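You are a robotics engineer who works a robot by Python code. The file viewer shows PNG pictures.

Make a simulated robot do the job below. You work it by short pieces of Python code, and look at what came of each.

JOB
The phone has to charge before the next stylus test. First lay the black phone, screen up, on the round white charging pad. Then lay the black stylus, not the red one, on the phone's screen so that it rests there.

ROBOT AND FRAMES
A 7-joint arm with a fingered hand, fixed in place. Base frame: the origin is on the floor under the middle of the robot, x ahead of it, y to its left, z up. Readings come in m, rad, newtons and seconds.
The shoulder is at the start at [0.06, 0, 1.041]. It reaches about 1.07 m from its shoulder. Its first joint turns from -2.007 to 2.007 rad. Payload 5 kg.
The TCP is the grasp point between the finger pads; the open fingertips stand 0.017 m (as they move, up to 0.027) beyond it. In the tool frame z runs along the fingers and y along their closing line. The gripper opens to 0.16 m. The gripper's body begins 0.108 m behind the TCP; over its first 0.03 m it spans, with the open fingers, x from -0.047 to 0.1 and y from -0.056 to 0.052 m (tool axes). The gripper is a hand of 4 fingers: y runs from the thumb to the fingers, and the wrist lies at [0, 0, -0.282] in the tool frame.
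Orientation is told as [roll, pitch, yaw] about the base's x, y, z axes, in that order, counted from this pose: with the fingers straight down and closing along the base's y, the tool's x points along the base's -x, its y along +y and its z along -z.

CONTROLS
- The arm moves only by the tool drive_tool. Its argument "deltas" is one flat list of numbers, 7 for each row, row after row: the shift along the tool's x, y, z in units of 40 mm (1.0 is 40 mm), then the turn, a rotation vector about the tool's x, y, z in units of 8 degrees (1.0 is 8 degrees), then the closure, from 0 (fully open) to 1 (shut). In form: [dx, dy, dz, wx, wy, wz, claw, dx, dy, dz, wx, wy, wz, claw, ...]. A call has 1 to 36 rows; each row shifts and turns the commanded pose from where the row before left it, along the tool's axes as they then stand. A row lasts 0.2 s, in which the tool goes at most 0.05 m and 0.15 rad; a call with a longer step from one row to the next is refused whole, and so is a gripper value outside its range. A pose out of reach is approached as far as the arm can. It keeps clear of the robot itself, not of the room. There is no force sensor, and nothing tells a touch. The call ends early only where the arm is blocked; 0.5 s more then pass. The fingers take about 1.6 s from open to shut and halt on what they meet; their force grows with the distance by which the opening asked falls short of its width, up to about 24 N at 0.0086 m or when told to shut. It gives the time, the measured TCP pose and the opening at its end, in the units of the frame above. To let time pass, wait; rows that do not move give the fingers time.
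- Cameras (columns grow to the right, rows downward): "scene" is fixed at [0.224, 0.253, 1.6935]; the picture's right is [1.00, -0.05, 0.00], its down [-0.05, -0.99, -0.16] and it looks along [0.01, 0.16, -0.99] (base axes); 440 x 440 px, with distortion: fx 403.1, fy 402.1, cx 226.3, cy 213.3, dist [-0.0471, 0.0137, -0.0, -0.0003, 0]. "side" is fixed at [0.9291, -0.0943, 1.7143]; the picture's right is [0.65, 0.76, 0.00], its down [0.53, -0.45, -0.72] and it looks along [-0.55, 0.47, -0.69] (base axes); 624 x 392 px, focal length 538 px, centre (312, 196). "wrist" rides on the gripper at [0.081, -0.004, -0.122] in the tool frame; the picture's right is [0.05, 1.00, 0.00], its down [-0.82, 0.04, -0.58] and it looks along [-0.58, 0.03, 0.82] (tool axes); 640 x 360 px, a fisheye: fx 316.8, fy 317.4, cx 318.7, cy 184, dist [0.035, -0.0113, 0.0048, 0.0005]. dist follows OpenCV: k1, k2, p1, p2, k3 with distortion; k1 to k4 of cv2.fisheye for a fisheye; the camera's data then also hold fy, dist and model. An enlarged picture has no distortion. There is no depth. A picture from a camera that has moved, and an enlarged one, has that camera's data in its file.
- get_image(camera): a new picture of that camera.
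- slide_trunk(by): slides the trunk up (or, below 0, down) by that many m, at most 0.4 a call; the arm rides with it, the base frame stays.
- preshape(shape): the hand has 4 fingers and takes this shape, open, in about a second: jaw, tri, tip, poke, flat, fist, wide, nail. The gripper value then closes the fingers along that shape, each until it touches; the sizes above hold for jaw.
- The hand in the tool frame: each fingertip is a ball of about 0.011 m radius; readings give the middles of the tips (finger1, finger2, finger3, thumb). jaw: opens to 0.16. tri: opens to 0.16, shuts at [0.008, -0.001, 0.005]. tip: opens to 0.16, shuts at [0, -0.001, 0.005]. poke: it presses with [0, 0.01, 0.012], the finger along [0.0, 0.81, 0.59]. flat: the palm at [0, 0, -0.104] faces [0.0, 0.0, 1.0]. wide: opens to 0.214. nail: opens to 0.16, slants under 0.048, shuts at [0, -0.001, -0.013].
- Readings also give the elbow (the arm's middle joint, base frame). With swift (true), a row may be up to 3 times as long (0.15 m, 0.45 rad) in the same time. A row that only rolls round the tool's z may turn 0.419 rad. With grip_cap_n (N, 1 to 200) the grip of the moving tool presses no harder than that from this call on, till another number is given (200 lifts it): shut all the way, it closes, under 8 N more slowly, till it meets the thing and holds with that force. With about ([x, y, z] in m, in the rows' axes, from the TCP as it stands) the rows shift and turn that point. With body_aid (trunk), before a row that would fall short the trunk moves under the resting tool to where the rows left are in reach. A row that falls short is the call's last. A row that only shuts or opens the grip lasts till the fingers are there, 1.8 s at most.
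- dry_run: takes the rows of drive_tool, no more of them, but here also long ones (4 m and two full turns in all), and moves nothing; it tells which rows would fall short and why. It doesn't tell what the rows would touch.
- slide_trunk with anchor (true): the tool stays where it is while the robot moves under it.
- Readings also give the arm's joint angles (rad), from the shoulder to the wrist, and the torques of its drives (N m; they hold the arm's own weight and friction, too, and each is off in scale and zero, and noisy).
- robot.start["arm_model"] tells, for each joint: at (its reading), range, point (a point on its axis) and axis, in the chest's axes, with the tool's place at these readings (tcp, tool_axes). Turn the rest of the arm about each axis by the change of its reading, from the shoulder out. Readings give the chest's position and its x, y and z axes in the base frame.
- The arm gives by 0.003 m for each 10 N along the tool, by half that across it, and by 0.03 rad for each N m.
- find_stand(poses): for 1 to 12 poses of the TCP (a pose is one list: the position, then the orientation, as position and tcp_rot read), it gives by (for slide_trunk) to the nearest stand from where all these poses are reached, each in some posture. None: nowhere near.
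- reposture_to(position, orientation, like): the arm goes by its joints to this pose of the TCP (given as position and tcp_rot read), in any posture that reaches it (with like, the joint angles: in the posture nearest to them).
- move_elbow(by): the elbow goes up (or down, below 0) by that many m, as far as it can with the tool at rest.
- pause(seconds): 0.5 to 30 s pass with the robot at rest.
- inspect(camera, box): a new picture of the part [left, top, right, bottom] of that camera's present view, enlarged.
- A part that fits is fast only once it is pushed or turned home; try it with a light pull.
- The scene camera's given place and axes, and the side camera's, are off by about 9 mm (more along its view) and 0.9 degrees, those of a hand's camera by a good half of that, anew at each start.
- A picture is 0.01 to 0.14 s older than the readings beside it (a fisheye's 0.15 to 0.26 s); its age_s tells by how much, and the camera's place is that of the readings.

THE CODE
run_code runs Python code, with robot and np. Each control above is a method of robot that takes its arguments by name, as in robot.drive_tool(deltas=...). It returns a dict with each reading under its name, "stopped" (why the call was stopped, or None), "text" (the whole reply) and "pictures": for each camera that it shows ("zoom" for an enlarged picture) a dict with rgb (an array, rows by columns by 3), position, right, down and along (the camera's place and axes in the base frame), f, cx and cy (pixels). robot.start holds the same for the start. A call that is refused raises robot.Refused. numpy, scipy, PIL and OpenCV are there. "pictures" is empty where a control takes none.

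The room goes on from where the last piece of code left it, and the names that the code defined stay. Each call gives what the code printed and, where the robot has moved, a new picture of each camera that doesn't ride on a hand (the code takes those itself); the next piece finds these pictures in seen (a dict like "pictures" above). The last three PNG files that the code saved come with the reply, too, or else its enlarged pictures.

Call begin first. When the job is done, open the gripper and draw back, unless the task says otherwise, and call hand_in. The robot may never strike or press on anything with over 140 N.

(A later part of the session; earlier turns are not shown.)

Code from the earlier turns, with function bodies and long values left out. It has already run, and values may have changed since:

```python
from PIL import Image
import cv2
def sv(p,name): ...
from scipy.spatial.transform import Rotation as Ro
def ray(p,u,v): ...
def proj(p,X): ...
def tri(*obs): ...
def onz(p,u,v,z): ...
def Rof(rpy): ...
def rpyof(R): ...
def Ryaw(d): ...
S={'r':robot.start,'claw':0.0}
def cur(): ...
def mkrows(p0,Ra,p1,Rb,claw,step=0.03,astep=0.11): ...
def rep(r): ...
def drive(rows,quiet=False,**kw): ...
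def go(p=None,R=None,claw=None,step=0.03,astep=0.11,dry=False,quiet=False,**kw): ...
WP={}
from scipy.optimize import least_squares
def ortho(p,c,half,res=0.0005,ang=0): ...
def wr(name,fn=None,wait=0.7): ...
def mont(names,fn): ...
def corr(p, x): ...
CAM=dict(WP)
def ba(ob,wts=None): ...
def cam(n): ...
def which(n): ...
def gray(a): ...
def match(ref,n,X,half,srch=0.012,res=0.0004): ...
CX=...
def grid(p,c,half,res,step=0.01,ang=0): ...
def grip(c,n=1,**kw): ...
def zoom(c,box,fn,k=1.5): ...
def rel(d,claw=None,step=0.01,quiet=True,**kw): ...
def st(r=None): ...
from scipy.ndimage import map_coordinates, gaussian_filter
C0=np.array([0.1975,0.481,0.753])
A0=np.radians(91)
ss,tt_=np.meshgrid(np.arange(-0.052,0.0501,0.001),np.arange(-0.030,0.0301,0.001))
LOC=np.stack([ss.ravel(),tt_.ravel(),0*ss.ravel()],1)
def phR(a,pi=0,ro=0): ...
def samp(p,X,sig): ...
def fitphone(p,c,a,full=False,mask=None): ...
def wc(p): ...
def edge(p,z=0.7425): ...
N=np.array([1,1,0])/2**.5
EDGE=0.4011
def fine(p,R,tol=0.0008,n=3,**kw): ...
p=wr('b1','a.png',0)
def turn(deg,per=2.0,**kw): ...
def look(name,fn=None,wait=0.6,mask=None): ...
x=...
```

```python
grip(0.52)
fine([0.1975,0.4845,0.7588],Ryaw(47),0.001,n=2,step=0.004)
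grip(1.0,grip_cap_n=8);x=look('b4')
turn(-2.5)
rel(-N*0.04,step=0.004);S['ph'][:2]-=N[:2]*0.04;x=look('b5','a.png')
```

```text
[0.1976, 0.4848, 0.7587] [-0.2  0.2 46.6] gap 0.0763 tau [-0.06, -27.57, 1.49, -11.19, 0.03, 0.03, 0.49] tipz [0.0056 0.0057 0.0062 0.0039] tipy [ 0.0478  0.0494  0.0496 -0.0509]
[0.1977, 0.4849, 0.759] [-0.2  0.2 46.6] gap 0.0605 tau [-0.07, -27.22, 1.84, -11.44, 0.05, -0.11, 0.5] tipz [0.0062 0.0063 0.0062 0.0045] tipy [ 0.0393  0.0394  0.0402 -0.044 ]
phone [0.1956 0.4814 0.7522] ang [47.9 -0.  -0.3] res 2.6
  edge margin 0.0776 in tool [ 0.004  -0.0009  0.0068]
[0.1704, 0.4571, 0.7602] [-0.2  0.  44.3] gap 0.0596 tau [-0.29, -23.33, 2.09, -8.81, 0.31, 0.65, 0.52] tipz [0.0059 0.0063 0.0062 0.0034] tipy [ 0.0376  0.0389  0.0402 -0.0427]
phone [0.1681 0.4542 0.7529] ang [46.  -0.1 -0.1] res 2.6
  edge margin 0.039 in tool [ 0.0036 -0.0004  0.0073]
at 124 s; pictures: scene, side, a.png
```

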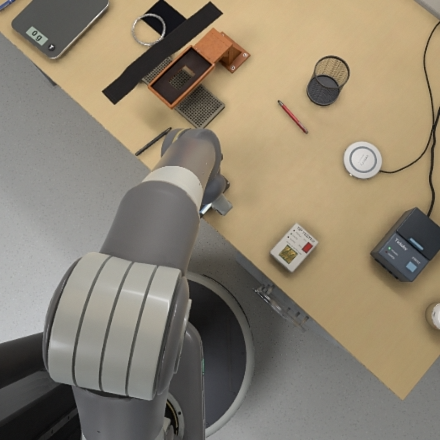

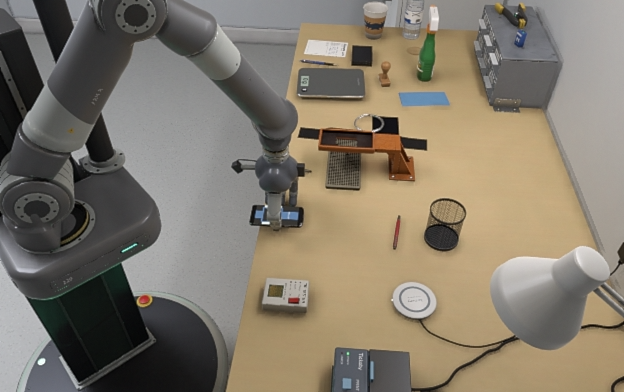

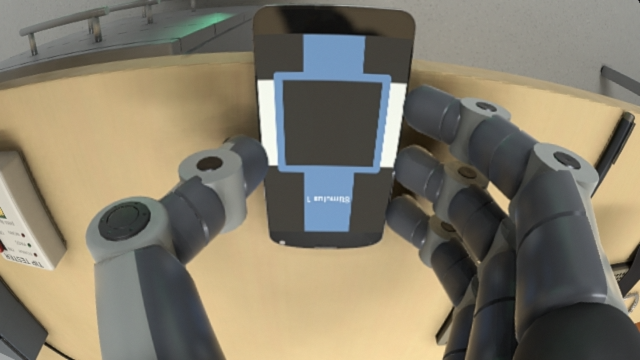

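```python
rel(-N*0.018,step=0.003);S['ph'][:2]-=N[:2]*0.018;x=look('b6')
m=N[:2]@x[:2]-EDGE
if 0.015<m<0.026:
    rel(-N*(m-0.0125),step=0.002);S['ph'][:2]-=N[:2]*(m-0.0125);x=look('b7','a.png')
zoom('side',[215,180,315,245],'b.png');
```

```text
[0.1569, 0.4457, 0.7602] [-0.2  0.1 44.2] gap 0.0593 tau [-0.52, -22.47, 2.15, -8.35, 0.4, 0.69, 0.51] tipz [0.0059 0.0063 0.0062 0.0034] tipy [ 0.0376  0.0389  0.0402 -0.0427]
phone [0.1546 0.4423 0.7521] ang [45.9 -0.1 -0. ] res 2.6
  edge margin 0.0209 in tool [ 0.004  -0.0008  0.0081]
[0.1516, 0.4373, 0.7596] [-0.2  0.1 44.4] gap 0.0593 tau [-0.58, -21.97, 1.98, -7.82, 0.41, 0.92, 0.51] tipz [0.0059 0.0063 0.0062 0.0034] tipy [ 0.0376  0.0389  0.0402 -0.0427]
phone [0.1496 0.4366 0.7533] ang [46.1 -0.1  0.1] res 2.6
  edge margin 0.0134 in tool [0.0019 0.001  0.0063]
at 128 s; pictures: scene, side, a.png, b.png
```

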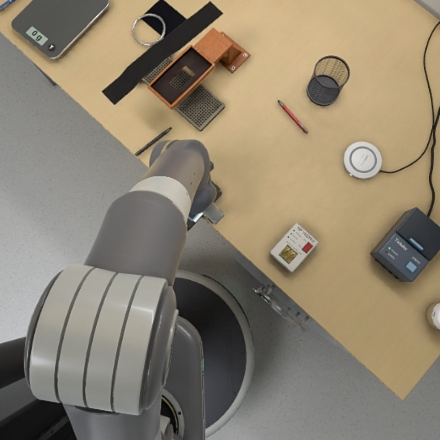

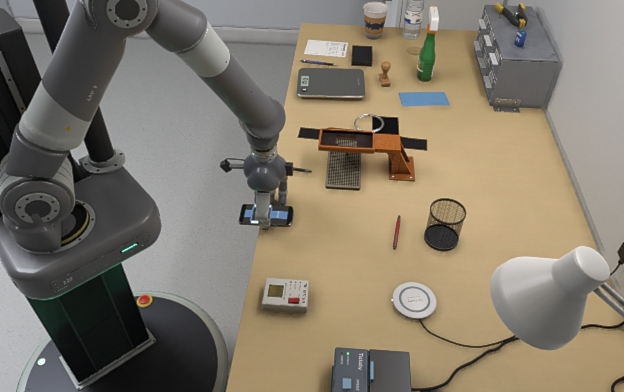

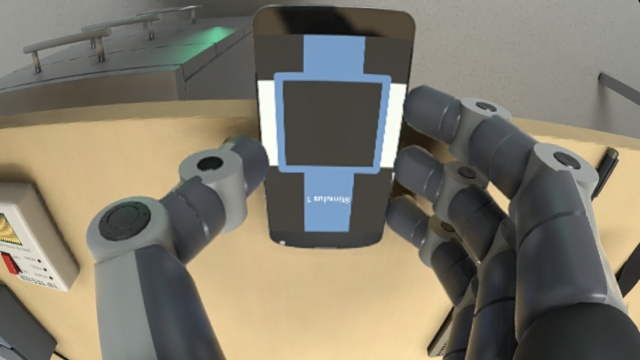

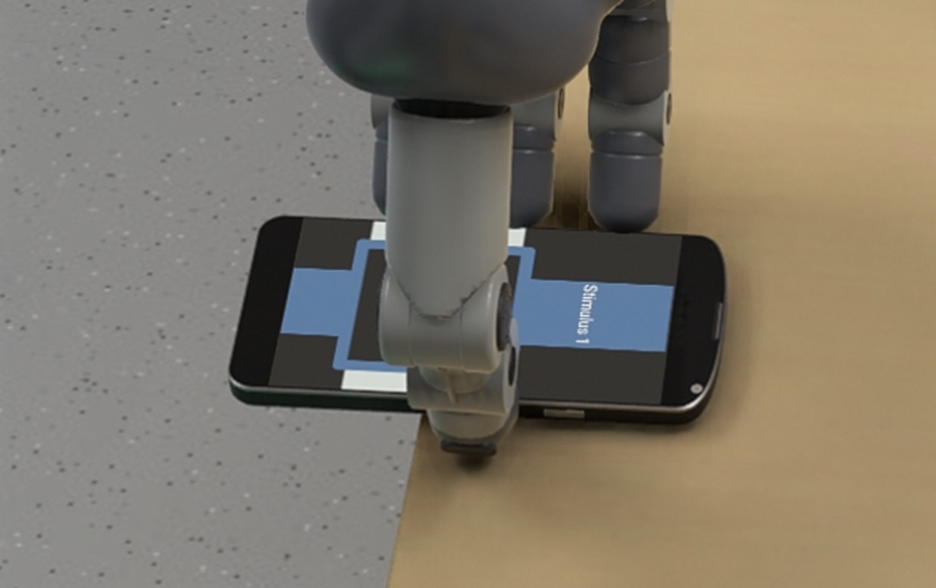

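```python
drive([[0,0,0,0,0,0,c] for c in (0.62,0.59,0.56,0.53,0.50,0.48)],True);x=look('b8')
rel([0,0,0.06],step=0.01);x=look('b9','a.png')
S['r']=robot.preshape(shape='tri');S['claw']=0
grip(0.5);x=look('b10')
zoom('side',[215,180,315,245],'b.png');
```

```text
[0.1518, 0.4383, 0.7591] [ 0.1  0.1 44.3] gap 0.0822 tau [-0.19, -24.68, 1.32, -10.24, 0.02, 0.09, 0.47] tipz [0.006  0.007  0.0061 0.004 ] tipy [ 0.0519  0.0522  0.0515 -0.0542]
phone [0.149  0.4359 0.7531] ang [45.9  0.  -0. ] res 2.4
  edge margin 0.0125 in tool [0.0036 0.0002 0.006 ]
[0.1499, 0.4376, 0.8194] [ 0.1  0.1 44.3] gap 0.0822 tau [0.34, -23.52, 1.69, -13.03, -0.02, 0.13, 0.45] tipz [0.006  0.007  0.0061 0.004 ] tipy [ 0.0519  0.0522  0.0515 -0.0542]
phone [0.1474 0.4373 0.7532] ang [45.9 -0.1 -0.2] res 2.3
  edge margin 0.0123 in tool [0.0019 0.0015 0.0662]
[0.1513, 0.4379, 0.8204] [ 0.1  0.1 44.3] gap 0.0801 tau [-0.11, -22.89, 1.46, -11.84, 0.06, 0.1, 0.46] tipz [ 0.007   0.0064 -0.0151  0.0039] tipy [ 0.0501  0.05    0.1248 -0.0534]
phone [0.1489 0.4359 0.7517] ang [45.9 -0.2 -0.1] res 2.4
  edge margin 0.0124 in tool [0.003  0.0002 0.0688]
at 137 s; pictures: scene, side, a.png, b.png
```

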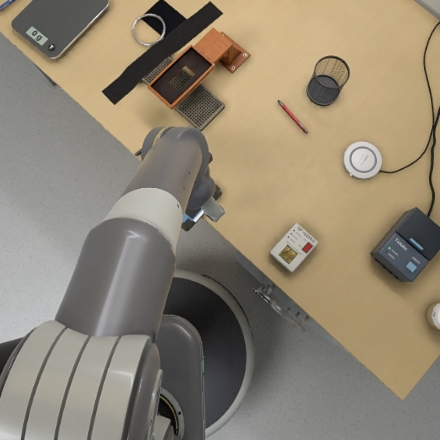

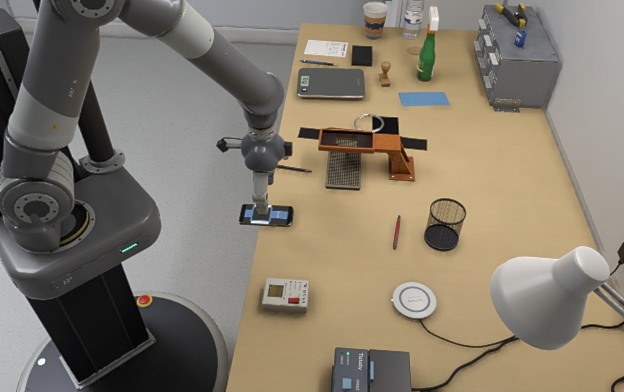

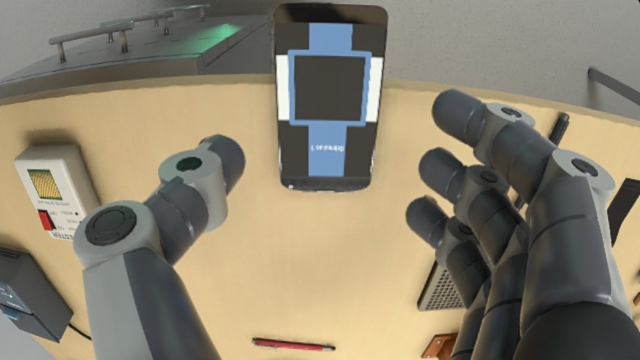

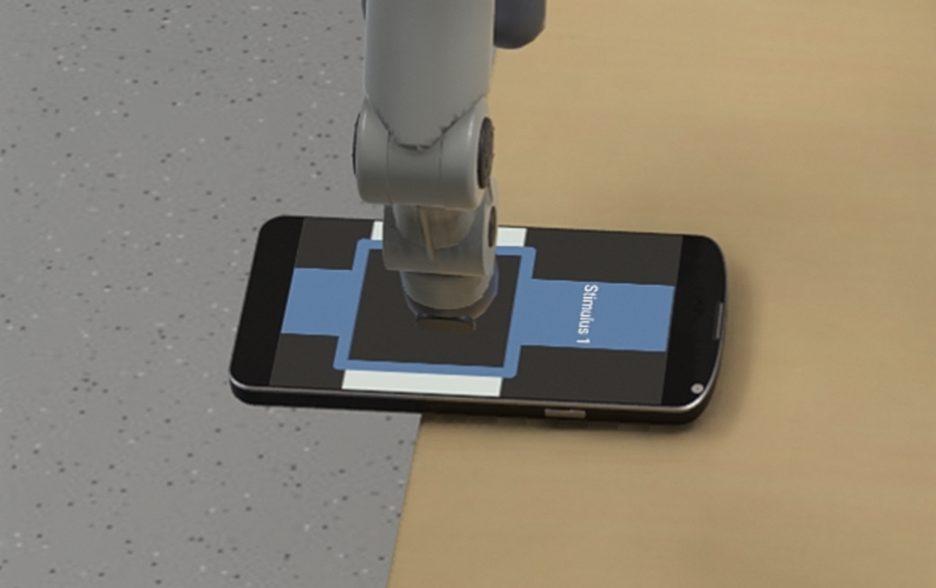

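```python
ax=np.array([np.cos(np.radians(45.9)),np.sin(np.radians(45.9)),0])
G=np.array([0.1488,0.436,0])-0.0255*ax
fine(G+[0,0,0.772],Ryaw(45.9),0.0008,step=0.012)
x=look('c1')
for z in (0.762,0.758,0.755,0.753,0.751):
    c=cur()[0];d=G+[0,0,z]-c;d[:2]*=0.5
    rel(d,step=0.003);S['r']=robot.pause(seconds=0.5);st()
x=look('c2','a.png',0)
zoom('side',[215,180,315,245],'b.png');
```

```text
[0.1322, 0.4178, 0.7719] [ 0.3 -0.3 45.5] gap 0.0801 tau [0.05, -22.43, 1.27, -10.34, 0.06, 0.08, 0.5] tipz [ 0.007   0.0064 -0.0151  0.0039] tipy [ 0.0501  0.05    0.1248 -0.0534]
[0.1321, 0.4177, 0.7719] [ 0.3 -0.3 45.5] gap 0.0801 tau [0.01, -22.39, 1.35, -10.4, 0.03, 0.01, 0.46] tipz [ 0.007   0.0064 -0.0151  0.0039] tipy [ 0.0501  0.05    0.1248 -0.0534]
phone [0.1493 0.4359 0.753 ] ang [45.8  0.  -0.1] res 2.5
  edge margin 0.0127 in tool [-0.0249  0.0004  0.019 ]
[0.1315, 0.4176, 0.7628] [ 0.3 -0.3 45.5] gap 0.0801 tau [0.04, -23.01, 1.4, -9.57, 0.04, 0.09, 0.48] tipz [ 0.007   0.0064 -0.0151  0.0039] tipy [ 0.0501  0.05    0.1248 -0.0534]
[0.1312, 0.4178, 0.7584] [ 0.2 -0.3 45.5] gap 0.0801 tau [0.11, -23.48, 1.4, -9.77, 0.06, 0.08, 0.48] tipz [ 0.007   0.0064 -0.0151  0.0039] tipy [ 0.0501  0.05    0.1248 -0.0534]
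[0.1305, 0.4182, 0.7546] [ 0.2 -0.3 45.5] gap 0.0801 tau [0.01, -23.86, 1.35, -9.7, 0.07, -0.01, 0.46] tipz [ 0.007   0.0064 -0.0151  0.0039] tipy [ 0.0501  0.05    0.1248 -0.0534]
[0.1306, 0.4174, 0.7535] [ 0.2 -0.3 45.5] gap 0.0801 tau [0.09, -23.65, 1.21, -9.38, 0.03, -0.02, 0.52] tipz [ 0.007   0.0064 -0.0151  0.0039] tipy [ 0.0501  0.05    0.1248 -0.0534]
[0.1309, 0.4183, 0.7511] [ 0.2 -0.3 45.5] gap 0.0801 tau [0.14, -23.17, 1.4, -9.45, 0.0, 0.0, 0.49] tipz [ 0.007   0.0064 -0.0151  0.0039] tipy [ 0.0501  0.05    0.1248 -0.0534]
[0.1309, 0.4183, 0.7511] [ 0.2 -0.3 45.5] gap 0.0801 tau [0.14, -23.17, 1.4, -9.45, 0.0, 0.0, 0.49] tipz [ 0.007   0.0064 -0.0151  0.0039] tipy [ 0.0501  0.05    0.1248 -0.0534]
phone [0.149  0.4365 0.7523] ang [45.8  0.1 -0.1] res 2.7
  edge margin 0.0129 in tool [-0.0257 -0.0002 -0.001 ]
at 148 s; pictures: scene, side, a.png, b.png
```

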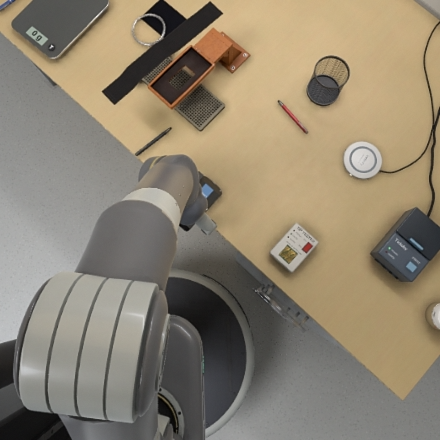

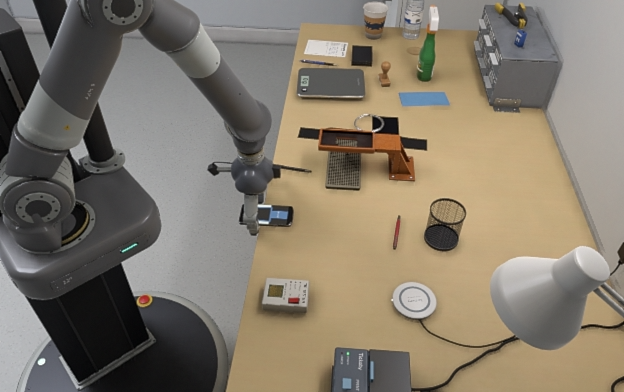

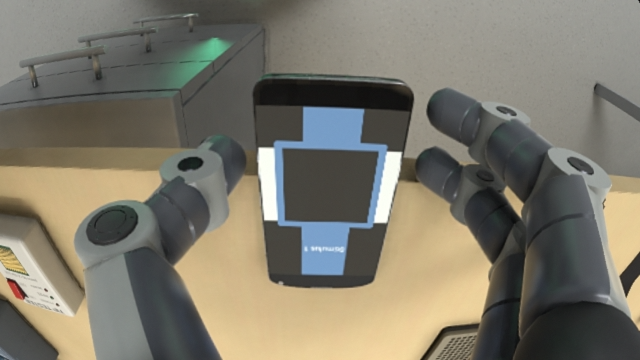

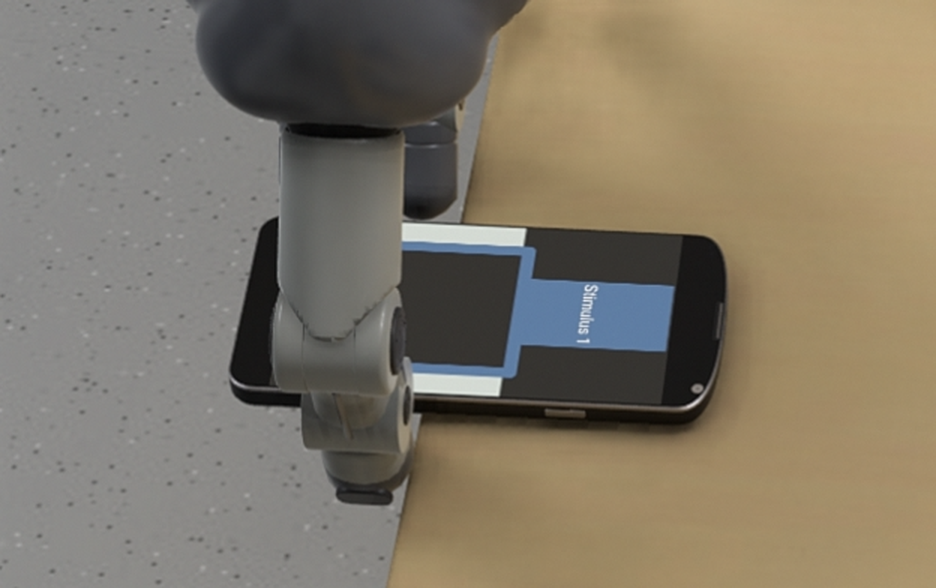

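```python
for c in (0.56,0.60):
    grip(c,grip_cap_n=18);x=look('c3')
    if abs(x[4])>0.04: break
else:
    grip(1.0,grip_cap_n=18);x=look('c4','a.png',1.0)
zoom('side',[215,180,315,245],'b.png');
```

```text
[0.1308, 0.4183, 0.7511] [ 0.2 -0.3 45.5] gap 0.0707 tau [-0.13, -23.26, 1.59, -9.57, -0.01, 0.07, 0.51] tipz [ 0.0057  0.0059 -0.0108  0.0044] tipy [ 0.0464  0.0455  0.12   -0.0474]
phone [0.149  0.4366 0.7523] ang [45.8  0.1 -0. ] res 2.7
  edge margin 0.013 in tool [-0.0258 -0.0002 -0.001 ]
[0.1309, 0.4182, 0.7512] [ 0.2 -0.3 45.5] gap 0.0648 tau [-0.02, -23.26, 1.72, -9.52, 0.03, -0.11, 0.46] tipz [ 0.0057  0.007  -0.0151  0.0052] tipy [ 0.0433  0.0437  0.1249 -0.0452]
phone [0.1481 0.4379 0.7522] ang [45.2 -0.  -0. ] res 2.7
  edge margin 0.0133 in tool [-0.0261  0.0015 -0.0008]
[0.1308, 0.4187, 0.7509] [ 0.4 -0.5 45.6] gap 0.061 tau [0.43, -23.01, 1.02, -8.52, 0.04, 0.19, 0.45] tipz [0.0046 0.006  0.0025 0.0036] tipy [ 0.0401  0.041   0.0984 -0.0431]
phone [0.1485 0.4385 0.7539] ang [46.3 -0.  -0. ] res 2.8
  edge margin 0.0139 in tool [-0.0265  0.0013 -0.0028]
at 152 s; pictures: scene, side, a.png, b.png
```

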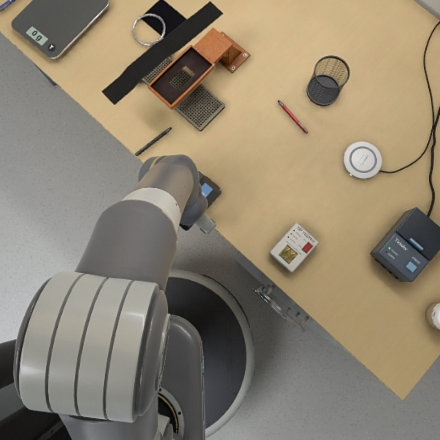

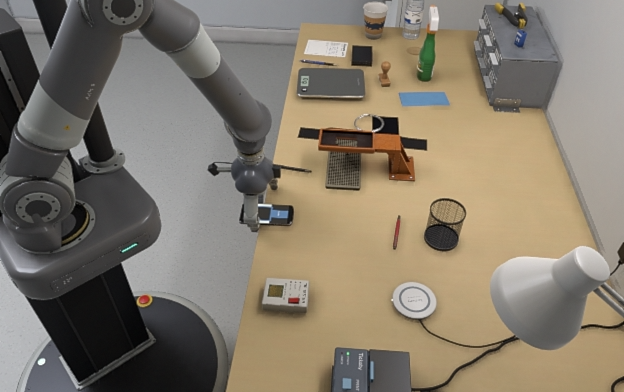

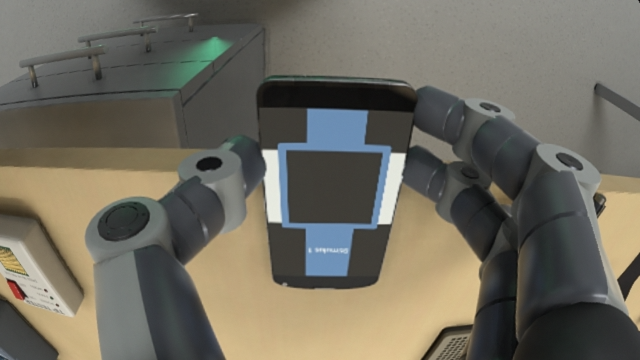

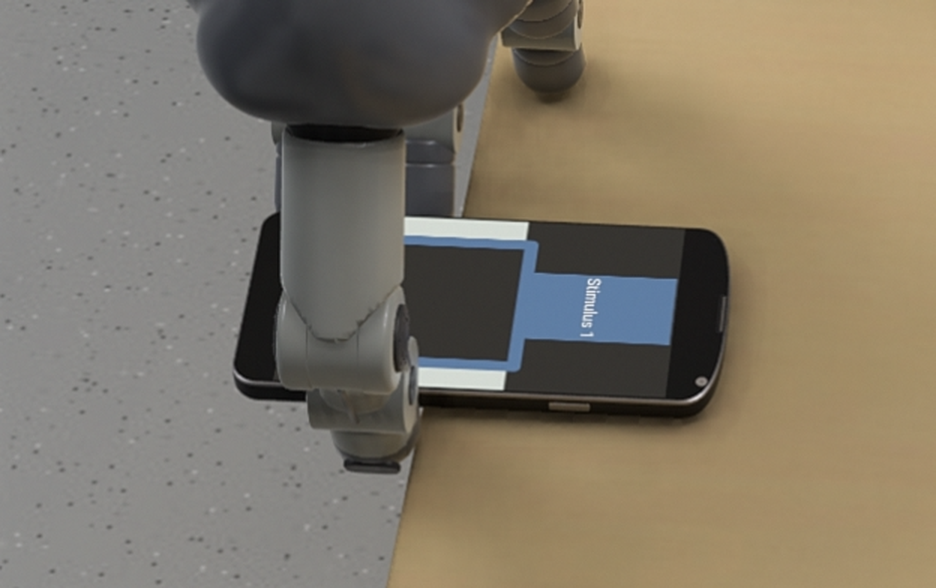

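```python
rel([0,0,0.005],step=0.0015);S['ph'][3]+=0.004;x=look('c5','a.png',1.0)
zoom('side',[215,180,315,245],'b.png');
```

```text
[0.1311, 0.4165, 0.7536] [ 0.3 -0.1 45.6] gap 0.061 tau [0.19, -23.72, 1.43, -10.18, 0.02, -0.01, 0.47] tipz [0.0046 0.006  0.0052 0.0036] tipy [ 0.0401  0.041   0.0956 -0.0431]
phone [0.1476 0.4369 0.756 ] ang [46.5  1.4 -0.3] res 2.9
  edge margin 0.0122 in tool [-0.0261  0.0025 -0.0024]
at 154 s; pictures: scene, side, a.png, b.png
```

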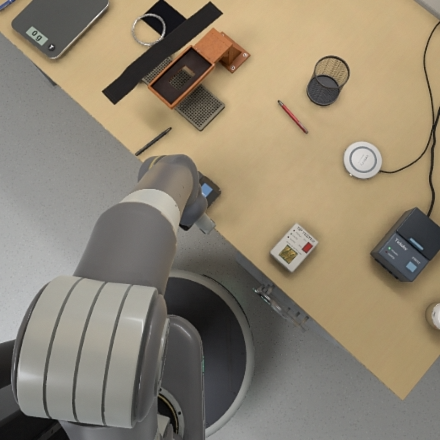

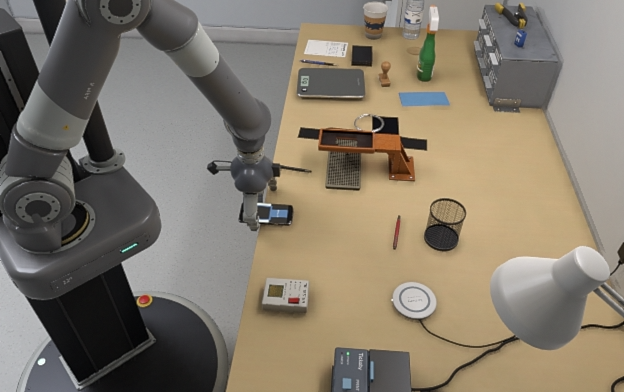

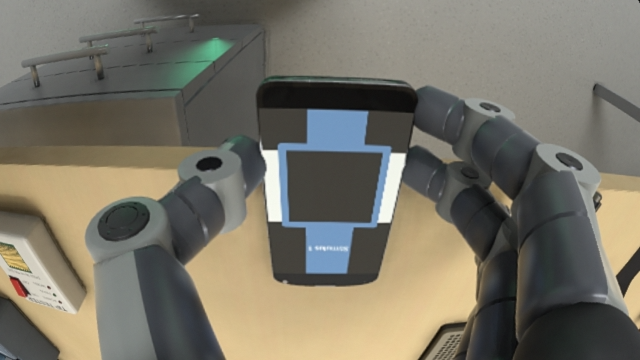

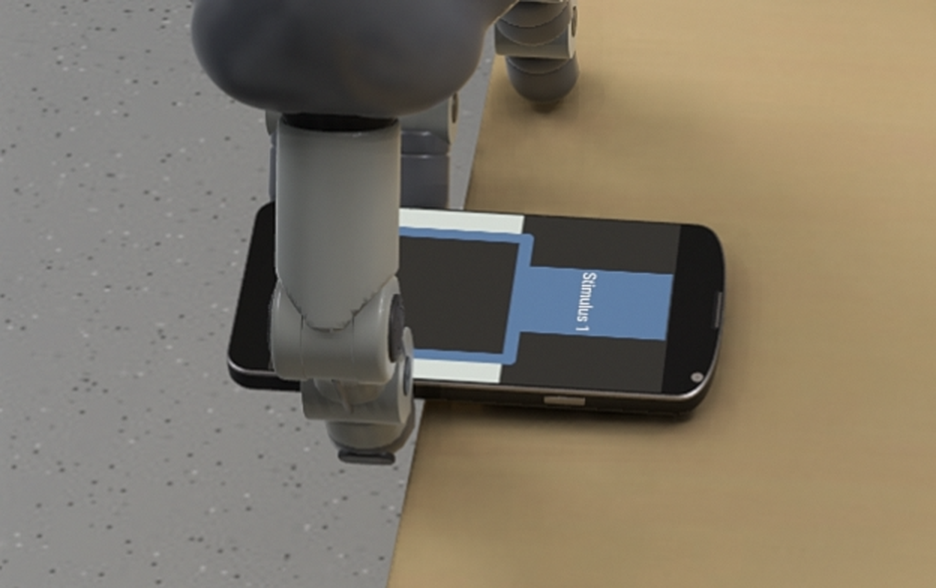

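```python
rel([0,0,0.006],step=0.0015);S['ph'][3]+=0.005;x=look('c6','a.png',0.7)
zoom('side',[215,180,315,245],'b.png');
```

```text
[0.1307, 0.4194, 0.7606] [ 0.2 -0.1 45.6] gap 0.061 tau [-0.08, -23.52, 1.17, -10.11, 0.04, -0.02, 0.5] tipz [0.0046 0.006  0.0052 0.0036] tipy [ 0.0401  0.041   0.0956 -0.0431]
phone [0.148  0.4388 0.7616] ang [46.4  1.4 -0.3] res 2.9
  edge margin 0.0139 in tool [-0.026   0.0013 -0.001 ]
at 156 s; pictures: scene, side, a.png, b.png
```

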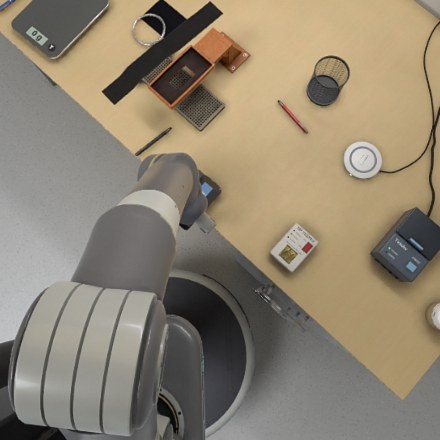

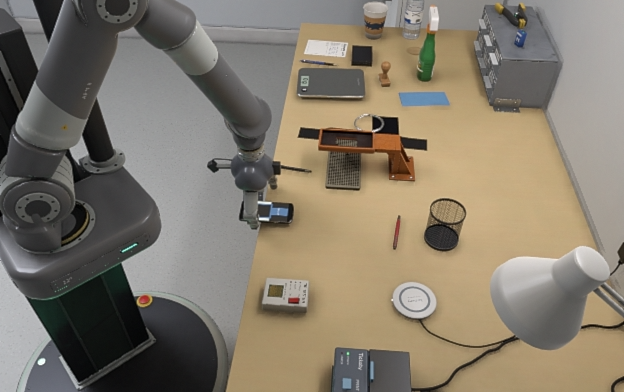

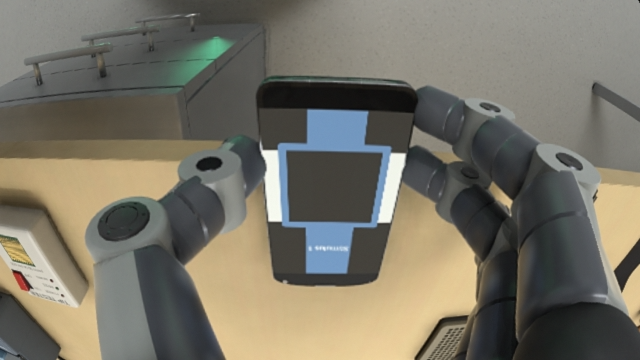

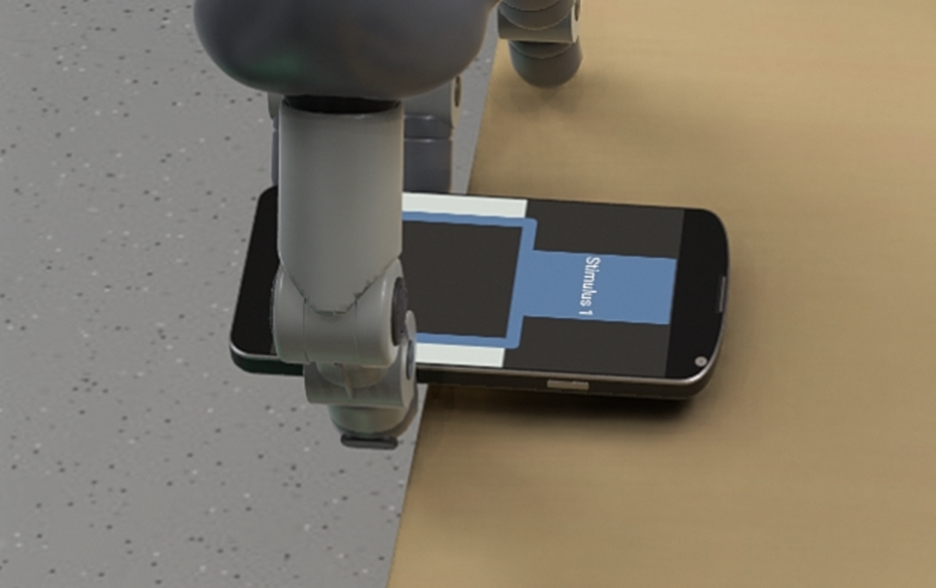

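```python
rel([0,0,0.012],step=0.003)
rel(N*0.07+[0,0,0.008],step=0.008);S['ph'][:2]+=N[:2]*0.07;S['ph'][3]+=0.02;x=look('c7')
t0=cur()[0]
if abs(x[4])<0.06:
    go([0.48,0.47,0.787],Ryaw(45.5),step=0.012,quiet=True);d=cur()[0]-t0;S['ph'][[0,1,3]]+=d;x=look('c8','a.png')
zoom('side',[330,220,470,330],'b.png');
```

```text
[0.1814, 0.4681, 0.782] [ 0.2 -0.2 45.6] gap 0.0001 tau [-0.14, -25.69, 1.63, -11.09, 0.04, 0.07, 0.52] tipz [0.0021 0.0068 0.0037 0.0023] tipy [-0.006   0.0104  0.0965 -0.0084]
code21:21: RuntimeWarning: divide by zero encountered in divide
  return ((I-A@k)/k[0])*ok
code21:21: RuntimeWarning: invalid value encountered in multiply
  return ((I-A@k)/k[0])*ok
phone [0.1813 0.4619 0.8729] ang [62.2 13.9 34.8] res 41.3
  edge margin 0.0537 in tool [ 0.0041 -0.004  -0.0909]
at 162 s; pictures: scene, side, b.png
```

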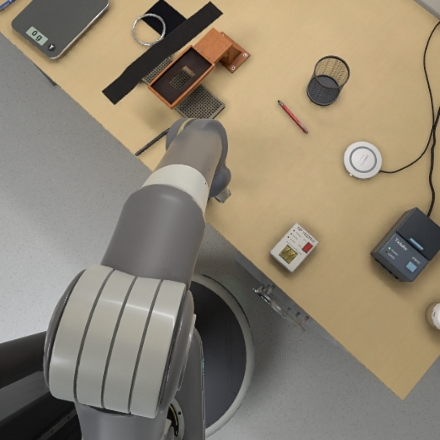

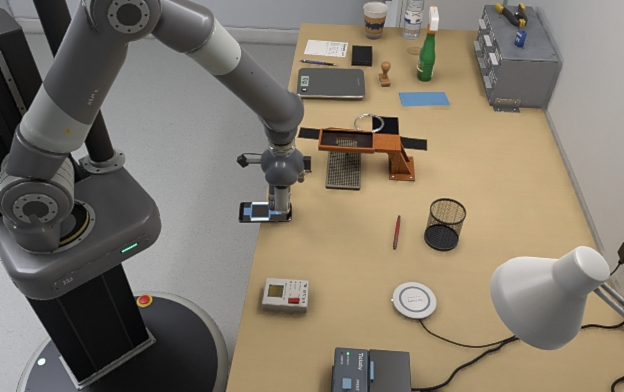

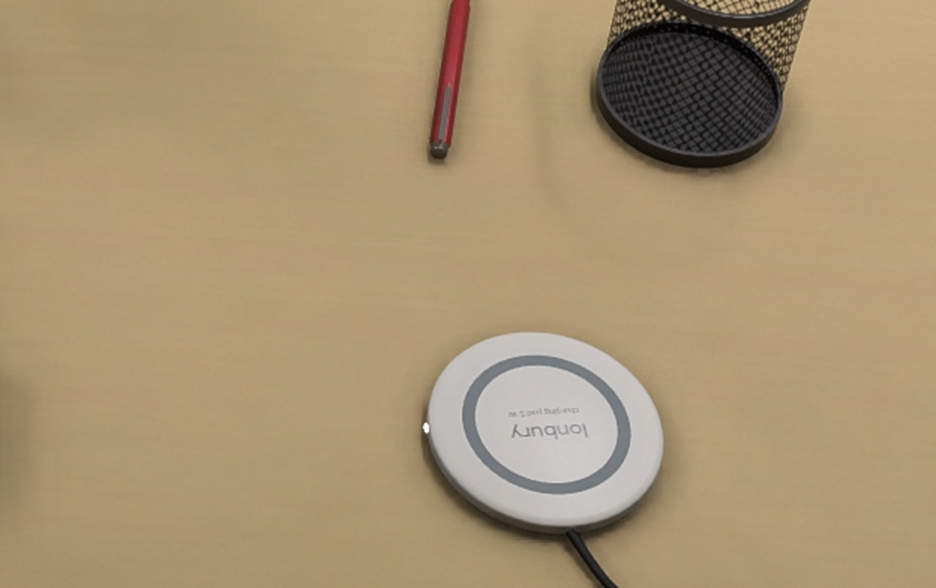

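```python
sv(WP['c7'],'a.png');z=zoom('side',[215,180,315,245],'b.png');CAM['Dx']=z
x=fitphone(cam('Dx'),[0.143,0.442,0.753],46,False);print(N[:2]@x[:2]-EDGE)
```

```text
phone [0.1387 0.4405 0.753 ] ang [50.9  0.   0. ] res 28.9
0.008425675107736008
at 164 s; pictures: a.png, b.png
```

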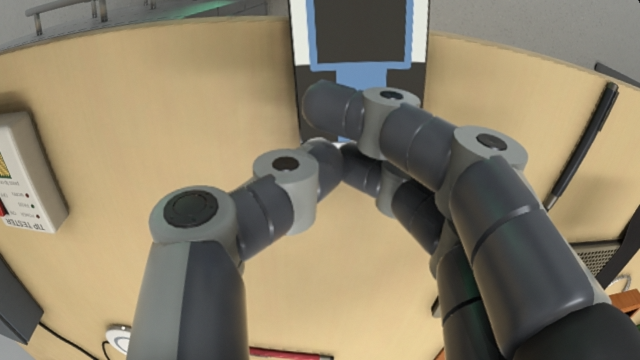

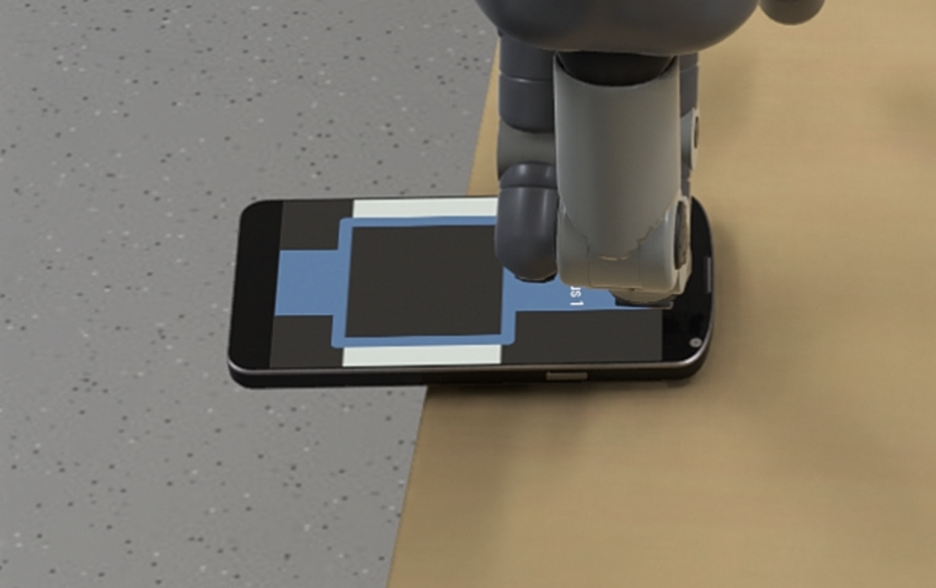

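```python
rel([0,0,0.05],step=0.015)
S['r']=robot.preshape(shape='jaw');S['claw']=0
grip(0.48)
go([0.15,0.45,0.83],Ryaw(50),quiet=True)
S['ph']=np.array([0.1387,0.4405,np.radians(50),0.753,0,0]);x=look('d1','a.png')
z=zoom('side',[230,192,302,237],'b.png',2);
```

```text
[0.15, 0.4523, 0.8295] [ 0.2 -0.1 49.9] gap 0.0816 tau [0.26, -22.45, 1.39, -12.74, 0.05, 0.17, 0.49] tipz [0.006  0.0052 0.0061 0.0037] tipy [ 0.0513  0.0519  0.052  -0.0535]
phone [0.1387 0.4417 0.7529] ang [51.3  0.4 -0.3] res 2.7
  edge margin 0.0093 in tool [0.0156 0.0015 0.0766]
at 172 s; pictures: scene, side, a.png, b.png
```

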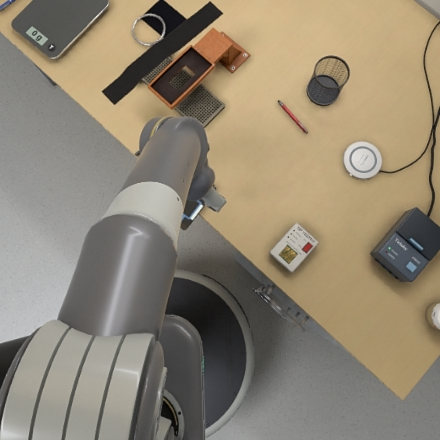

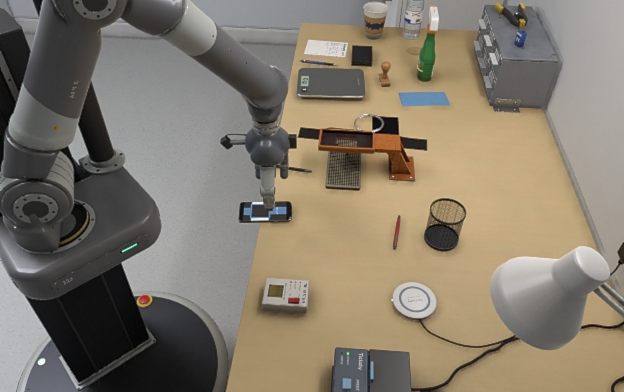

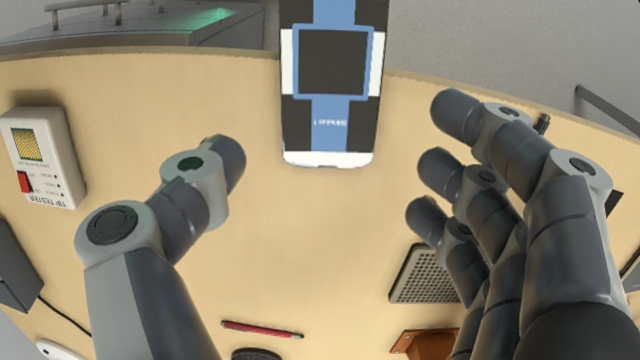

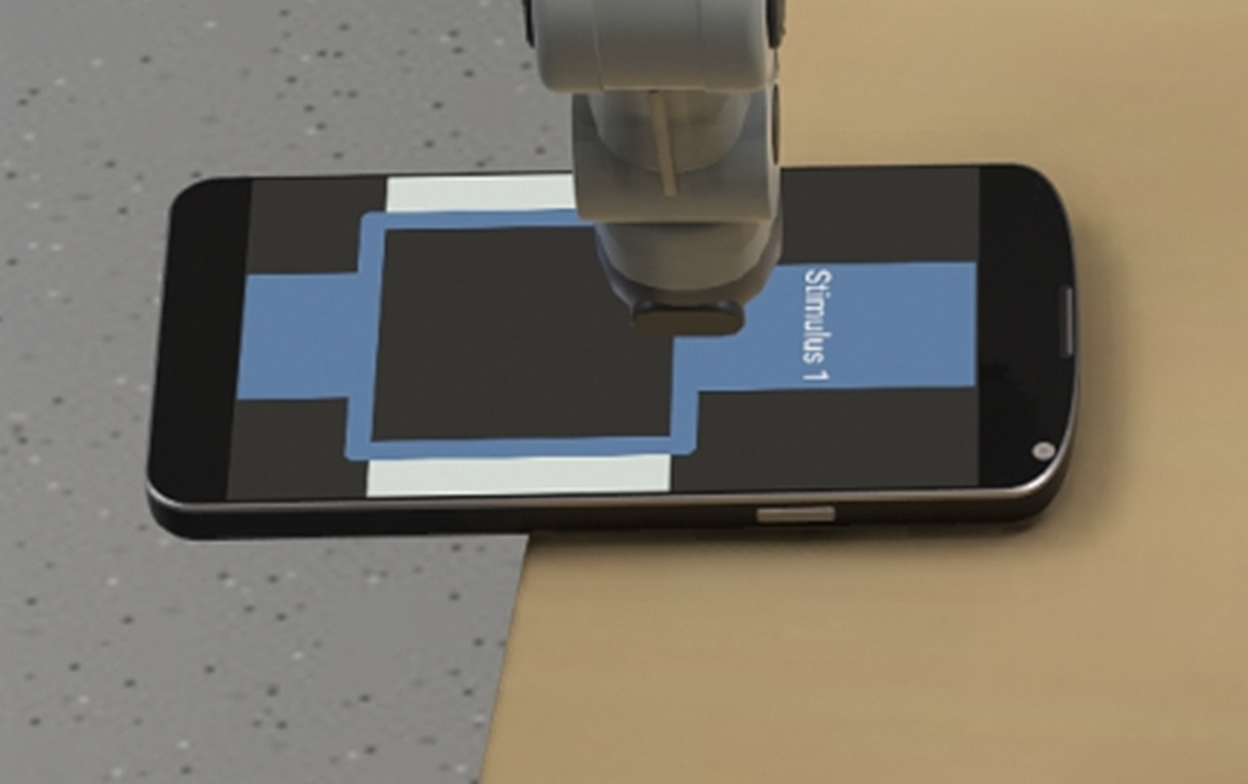

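```python
a=np.radians(51.2);ax=np.array([np.cos(a),np.sin(a),0])
G=np.array([0.1387,0.4417,0])+0.010*ax
fine(G+[0,0,0.775],Ryaw(51.2),0.001,step=0.015)
rel([0,0,0.7590-cur()[0][2]],step=0.004);S['r']=robot.pause(seconds=0.5);st()
grip(0.57,grip_cap_n=8);x=look('d2')
grip(0.63);x=look('d3')
rel(ax*0.02,step=0.003);S['ph'][:2]+=ax[:2]*0.02;x=look('d4','a.png')
```

```text
[0.146, 0.4506, 0.7751] [-0.1  0.1 51.1] gap 0.0816 tau [0.05, -24.21, 1.9, -11.19, 0.04, 0.12, 0.44] tipz [0.006  0.0052 0.0061 0.0037] tipy [ 0.0513  0.0519  0.052  -0.0535]
[0.1445, 0.4482, 0.7596] [-0.1  0.1 51.1] gap 0.0816 tau [0.2, -25.1, 1.78, -10.08, 0.05, 0.1, 0.45] tipz [0.006  0.0052 0.0061 0.0037] tipy [ 0.0513  0.0519  0.052  -0.0535]
[0.1445, 0.4482, 0.7597] [-0.1  0.1 51.1] gap 0.0685 tau [0.26, -24.44, 1.72, -10.45, 0.03, 0.1, 0.46] tipz [0.006  0.006  0.0062 0.0046] tipy [ 0.0452  0.0441  0.0442 -0.0473]
phone [0.1377 0.4416 0.7518] ang [51.3 -0.1 -0.1] res 2.4
  edge margin 0.0086 in tool [0.0094 0.0012 0.0079]
[0.1445, 0.4483, 0.7599] [-0.2  0.1 51.1] gap 0.0602 tau [0.06, -24.79, 1.8, -10.3, -0.05, 0.13, 0.49] tipz [0.007  0.0058 0.0055 0.0044] tipy [ 0.0419  0.0422  0.0416 -0.0417]
phone [0.1376 0.4418 0.7519] ang [51.2 -0.2 -0.1] res 2.4
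  edge margin 0.0086 in tool [0.0093 0.0013 0.0081]
[0.1584, 0.4645, 0.761] [-0.2  0.2 51.1] gap 0.0594 tau [0.46, -25.35, 1.07, -11.23, -0.15, -0.56, 0.51] tipz [0.007  0.0058 0.0055 0.005 ] tipy [ 0.0419  0.0422  0.0416 -0.0424]
phone [0.1498 0.4563 0.7524] ang [51.1 -0.3 -0.1] res 2.3
  edge margin 0.0275 in tool [0.0118 0.0016 0.0086]
at 184 s; pictures: scene, side, a.png
```

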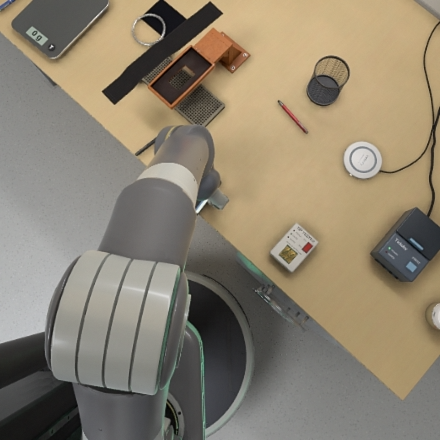

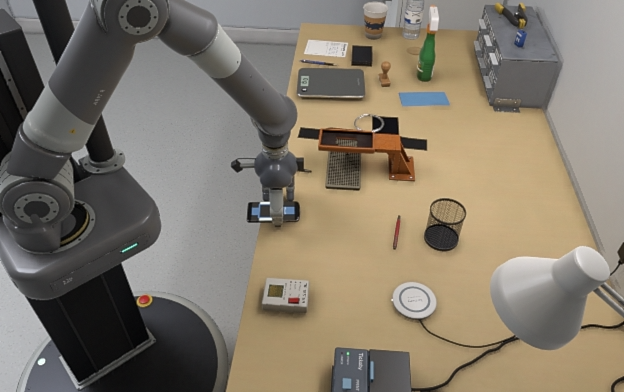

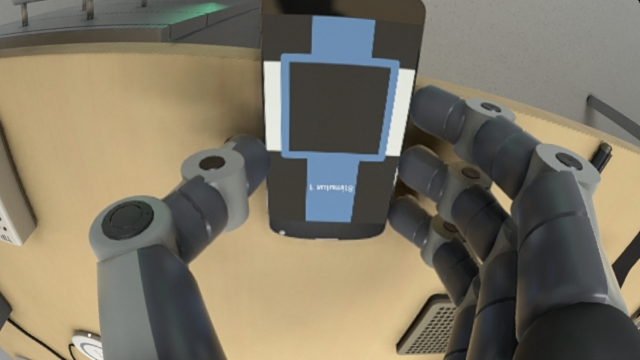

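```python
rel([0,0,-0.001]);d=np.array([0.09,0.025,0]);rel(d,step=0.005);S['ph'][:2]+=d[:2];x=look('d5','a.png')
grip(0.52);x=look('d6')
```

```text
[0.2461, 0.4883, 0.7592] [ 0.1  0.2 51.1] gap 0.0595 tau [1.73, -25.8, 0.01, -11.49, -0.63, -0.72, 0.53] tipz [0.0063 0.0068 0.0071 0.0041] tipy [ 0.0419  0.0426  0.042  -0.0418]
phone [0.2386 0.4809 0.7534] ang [51.  -0.  -0.2] res 2.3
  edge margin 0.1076 in tool [0.0105 0.0012 0.0058]
[0.2488, 0.4884, 0.758] [ 0.2  0.1 50.9] gap 0.0794 tau [-0.1, -26.59, 1.73, -10.85, 0.08, 0.33, 0.46] tipz [0.0058 0.0063 0.0061 0.0039] tipy [ 0.051   0.0525  0.0522 -0.0507]
phone [0.2373 0.4812 0.7528] ang [51.  -0.2 -0.2] res 2.3
  edge margin 0.1069 in tool [0.0128 0.0044 0.0053]
at 190 s; pictures: scene, side, a.png
```

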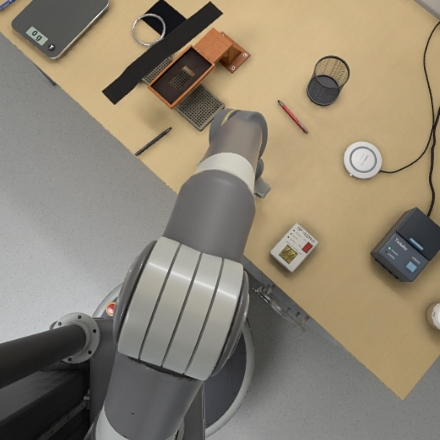

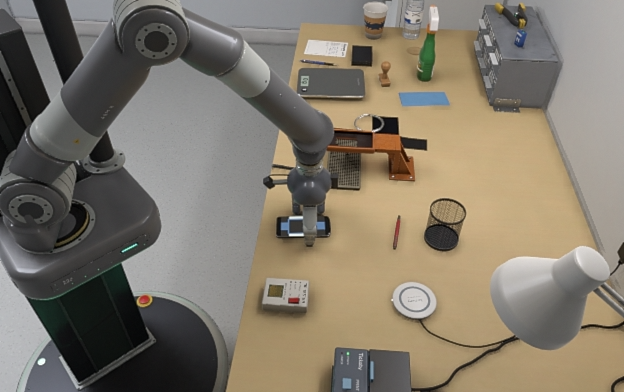

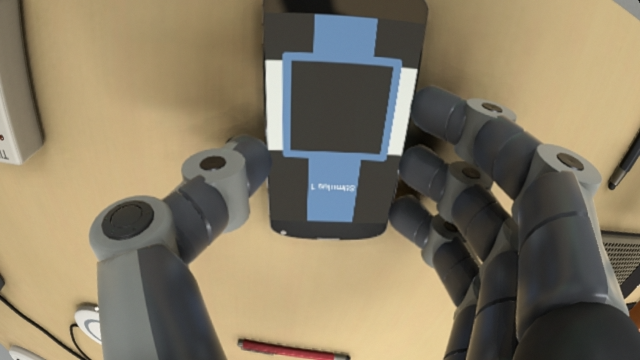

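```python
rel([0,0,0.03],step=0.006);go([0.3,0.44,0.95],Ryaw(20),quiet=True)
Tp=np.array([0.36,0.40,0.97]);u=np.array(cam('SD')['position'])-Tp;u/=np.linalg.norm(u)
xt=-u;zt=np.array([0,0,-1.])+u*u[2];zt/=np.linalg.norm(zt);yt=np.cross(zt,xt);Rp=np.stack([xt,yt,zt],1)
go([0.3,0.44,0.97],Ryaw(-40),quiet=True)
go(Tp,Rp,dry=True)
```

```text
every row is in reach
fingertips at the last pose, as now bent (base frame): [[0.38, 0.448, 0.945], [0.396, 0.434, 0.966], [0.412, 0.421, 0.987], [0.33, 0.359, 0.967]]
at 196 s; pictures: scene, side
```

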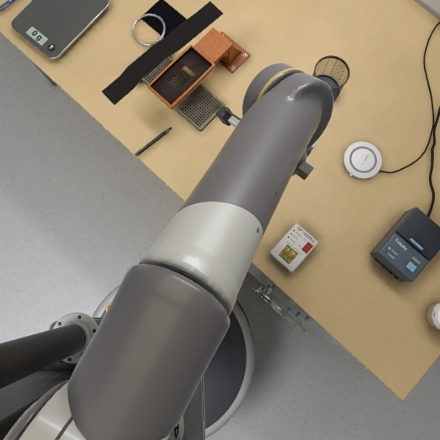

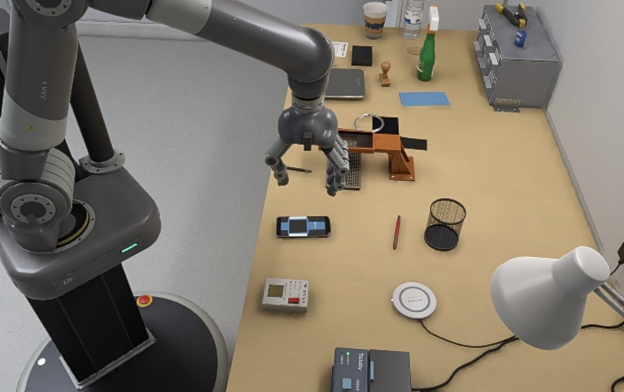

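```python
go(Tp,Rp)
def profile(lab,res=0.0002):
    r=S['r']=robot.pause(seconds=0.7);t,R=cur()
    u0,v0=proj(cam('SD'),t)[0]
    z=robot.inspect(camera='side',box=[int(u0-45),int(v0-28),int(u0+45),int(v0+28)])['pictures']['zoom'];q=corr(z,CX[2])
    ys=np.arange(-0.075,0.075,res);zs=np.arange(-0.035,0.03,res);Y,Zz=np.meshgrid(ys,zs)
    X=t+Y.ravel()[:,None]*R[:,1]+Zz.ravel()[:,None]*R[:,2]
    uv=proj(q,X).reshape(*Y.shape,2).astype(np.float32)
    im=cv2.remap(np.asarray(z['rgb']).astype(np.uint8),uv[...,0],uv[...,1],cv2.INTER_CUBIC)
    im=(255*(im/255.)**0.7).astype(np.uint8)
    px=lambda y,zz:(int((y+0.075)/res),int((zz+0.035)/res))
    for ft in (r['fingertips'][1],r['fingertips'][3]): cv2.drawMarker(im,px(ft[1],ft[2]),(0,255,0),cv2.MARKER_CROSS,10,1)
    for zz in (0,0.01,0.02): cv2.line(im,px(-0.005,zz),px(0.005,zz),(255,0,0),1)
    for y in np.arange(-0.07,0.0701,0.01): cv2.line(im,px(y,0.027),px(y,0.03),(255,0,0),1)
    cv2.putText(im,lab+' %.3f'%r['finger_gap'],(300,20),0,0.6,(255,0,0),2);print(lab,r['finger_gap'],r['fingertips'])
    return im
ims=[]
for c in (0.6,0.75): grip(c);ims.append(profile('jaw%.2f'%c))
S['r']=robot.preshape(shape='nail');S['claw']=0
for c in (0.58,0.62,0.66,0.70,0.85,0.95): grip(c);ims.append(profile('nail%.2f'%c))
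Image.fromarray(np.vstack([np.hstack(ims[i:i+2]) for i in range(0,8,2)])).save('a.png')
```

```text
t 198.2 pos [0.3615, 0.3997, 0.9701] rot [ -0.3 -44.3 -40.3] gap 0.0765 stop None 
  q [-1.45, 0.469, -0.202, 1.733, -1.107, 1.607, 0.183] tau [-0.07, -26.89, -2.22, -14.15, -1.46, 0.5, 0.49] elb [0.0918, 0.2085, 1.3686]
jaw0.60 0.0641 [[0.0301, 0.0428, 0.0061], [-0.0003, 0.0428, 0.0061], [-0.0305, 0.0425, 0.0062], [0.0005, -0.0439, 0.0046]]
jaw0.75 0.0408 [[0.0297, 0.0315, 0.0056], [0.0002, 0.031, 0.0061], [-0.0301, 0.0305, 0.0058], [-0.0001, -0.0326, 0.0043]]
nail0.58 0.0668 [[0.0304, 0.1222, -0.0132], [0.0005, 0.0438, 0.0023], [-0.0301, 0.1249, -0.0153], [0.0002, -0.0457, -0.0005]]
nail0.62 0.0607 [[0.0307, 0.1238, -0.0139], [0.0, 0.041, -0.0027], [-0.0297, 0.1252, -0.0153], [0.0006, -0.0435, -0.0036]]
nail0.66 0.0543 [[0.0305, 0.1241, -0.0139], [0.0001, 0.0385, -0.0072], [-0.03, 0.1236, -0.0149], [0.0, -0.0394, -0.0091]]
nail0.70 0.0485 [[0.0301, 0.1244, -0.0155], [0.0002, 0.035, -0.0119], [-0.03, 0.1236, -0.0141], [-0.001, -0.0366, -0.0144]]
nail0.85 0.0246 [[0.0294, 0.1237, -0.0146], [-0.0007, 0.0223, -0.0125], [-0.0303, 0.1179, -0.0093], [0.0007, -0.0248, -0.0139]]
nail0.95 0.0078 [[0.0298, 0.1219, -0.0125], [0.0003, 0.0155, -0.0117], [-0.0305, 0.1245, -0.0156], [-0.0002, -0.017, -0.0138]]
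at 216 s; pictures: scene, side, a.png
```

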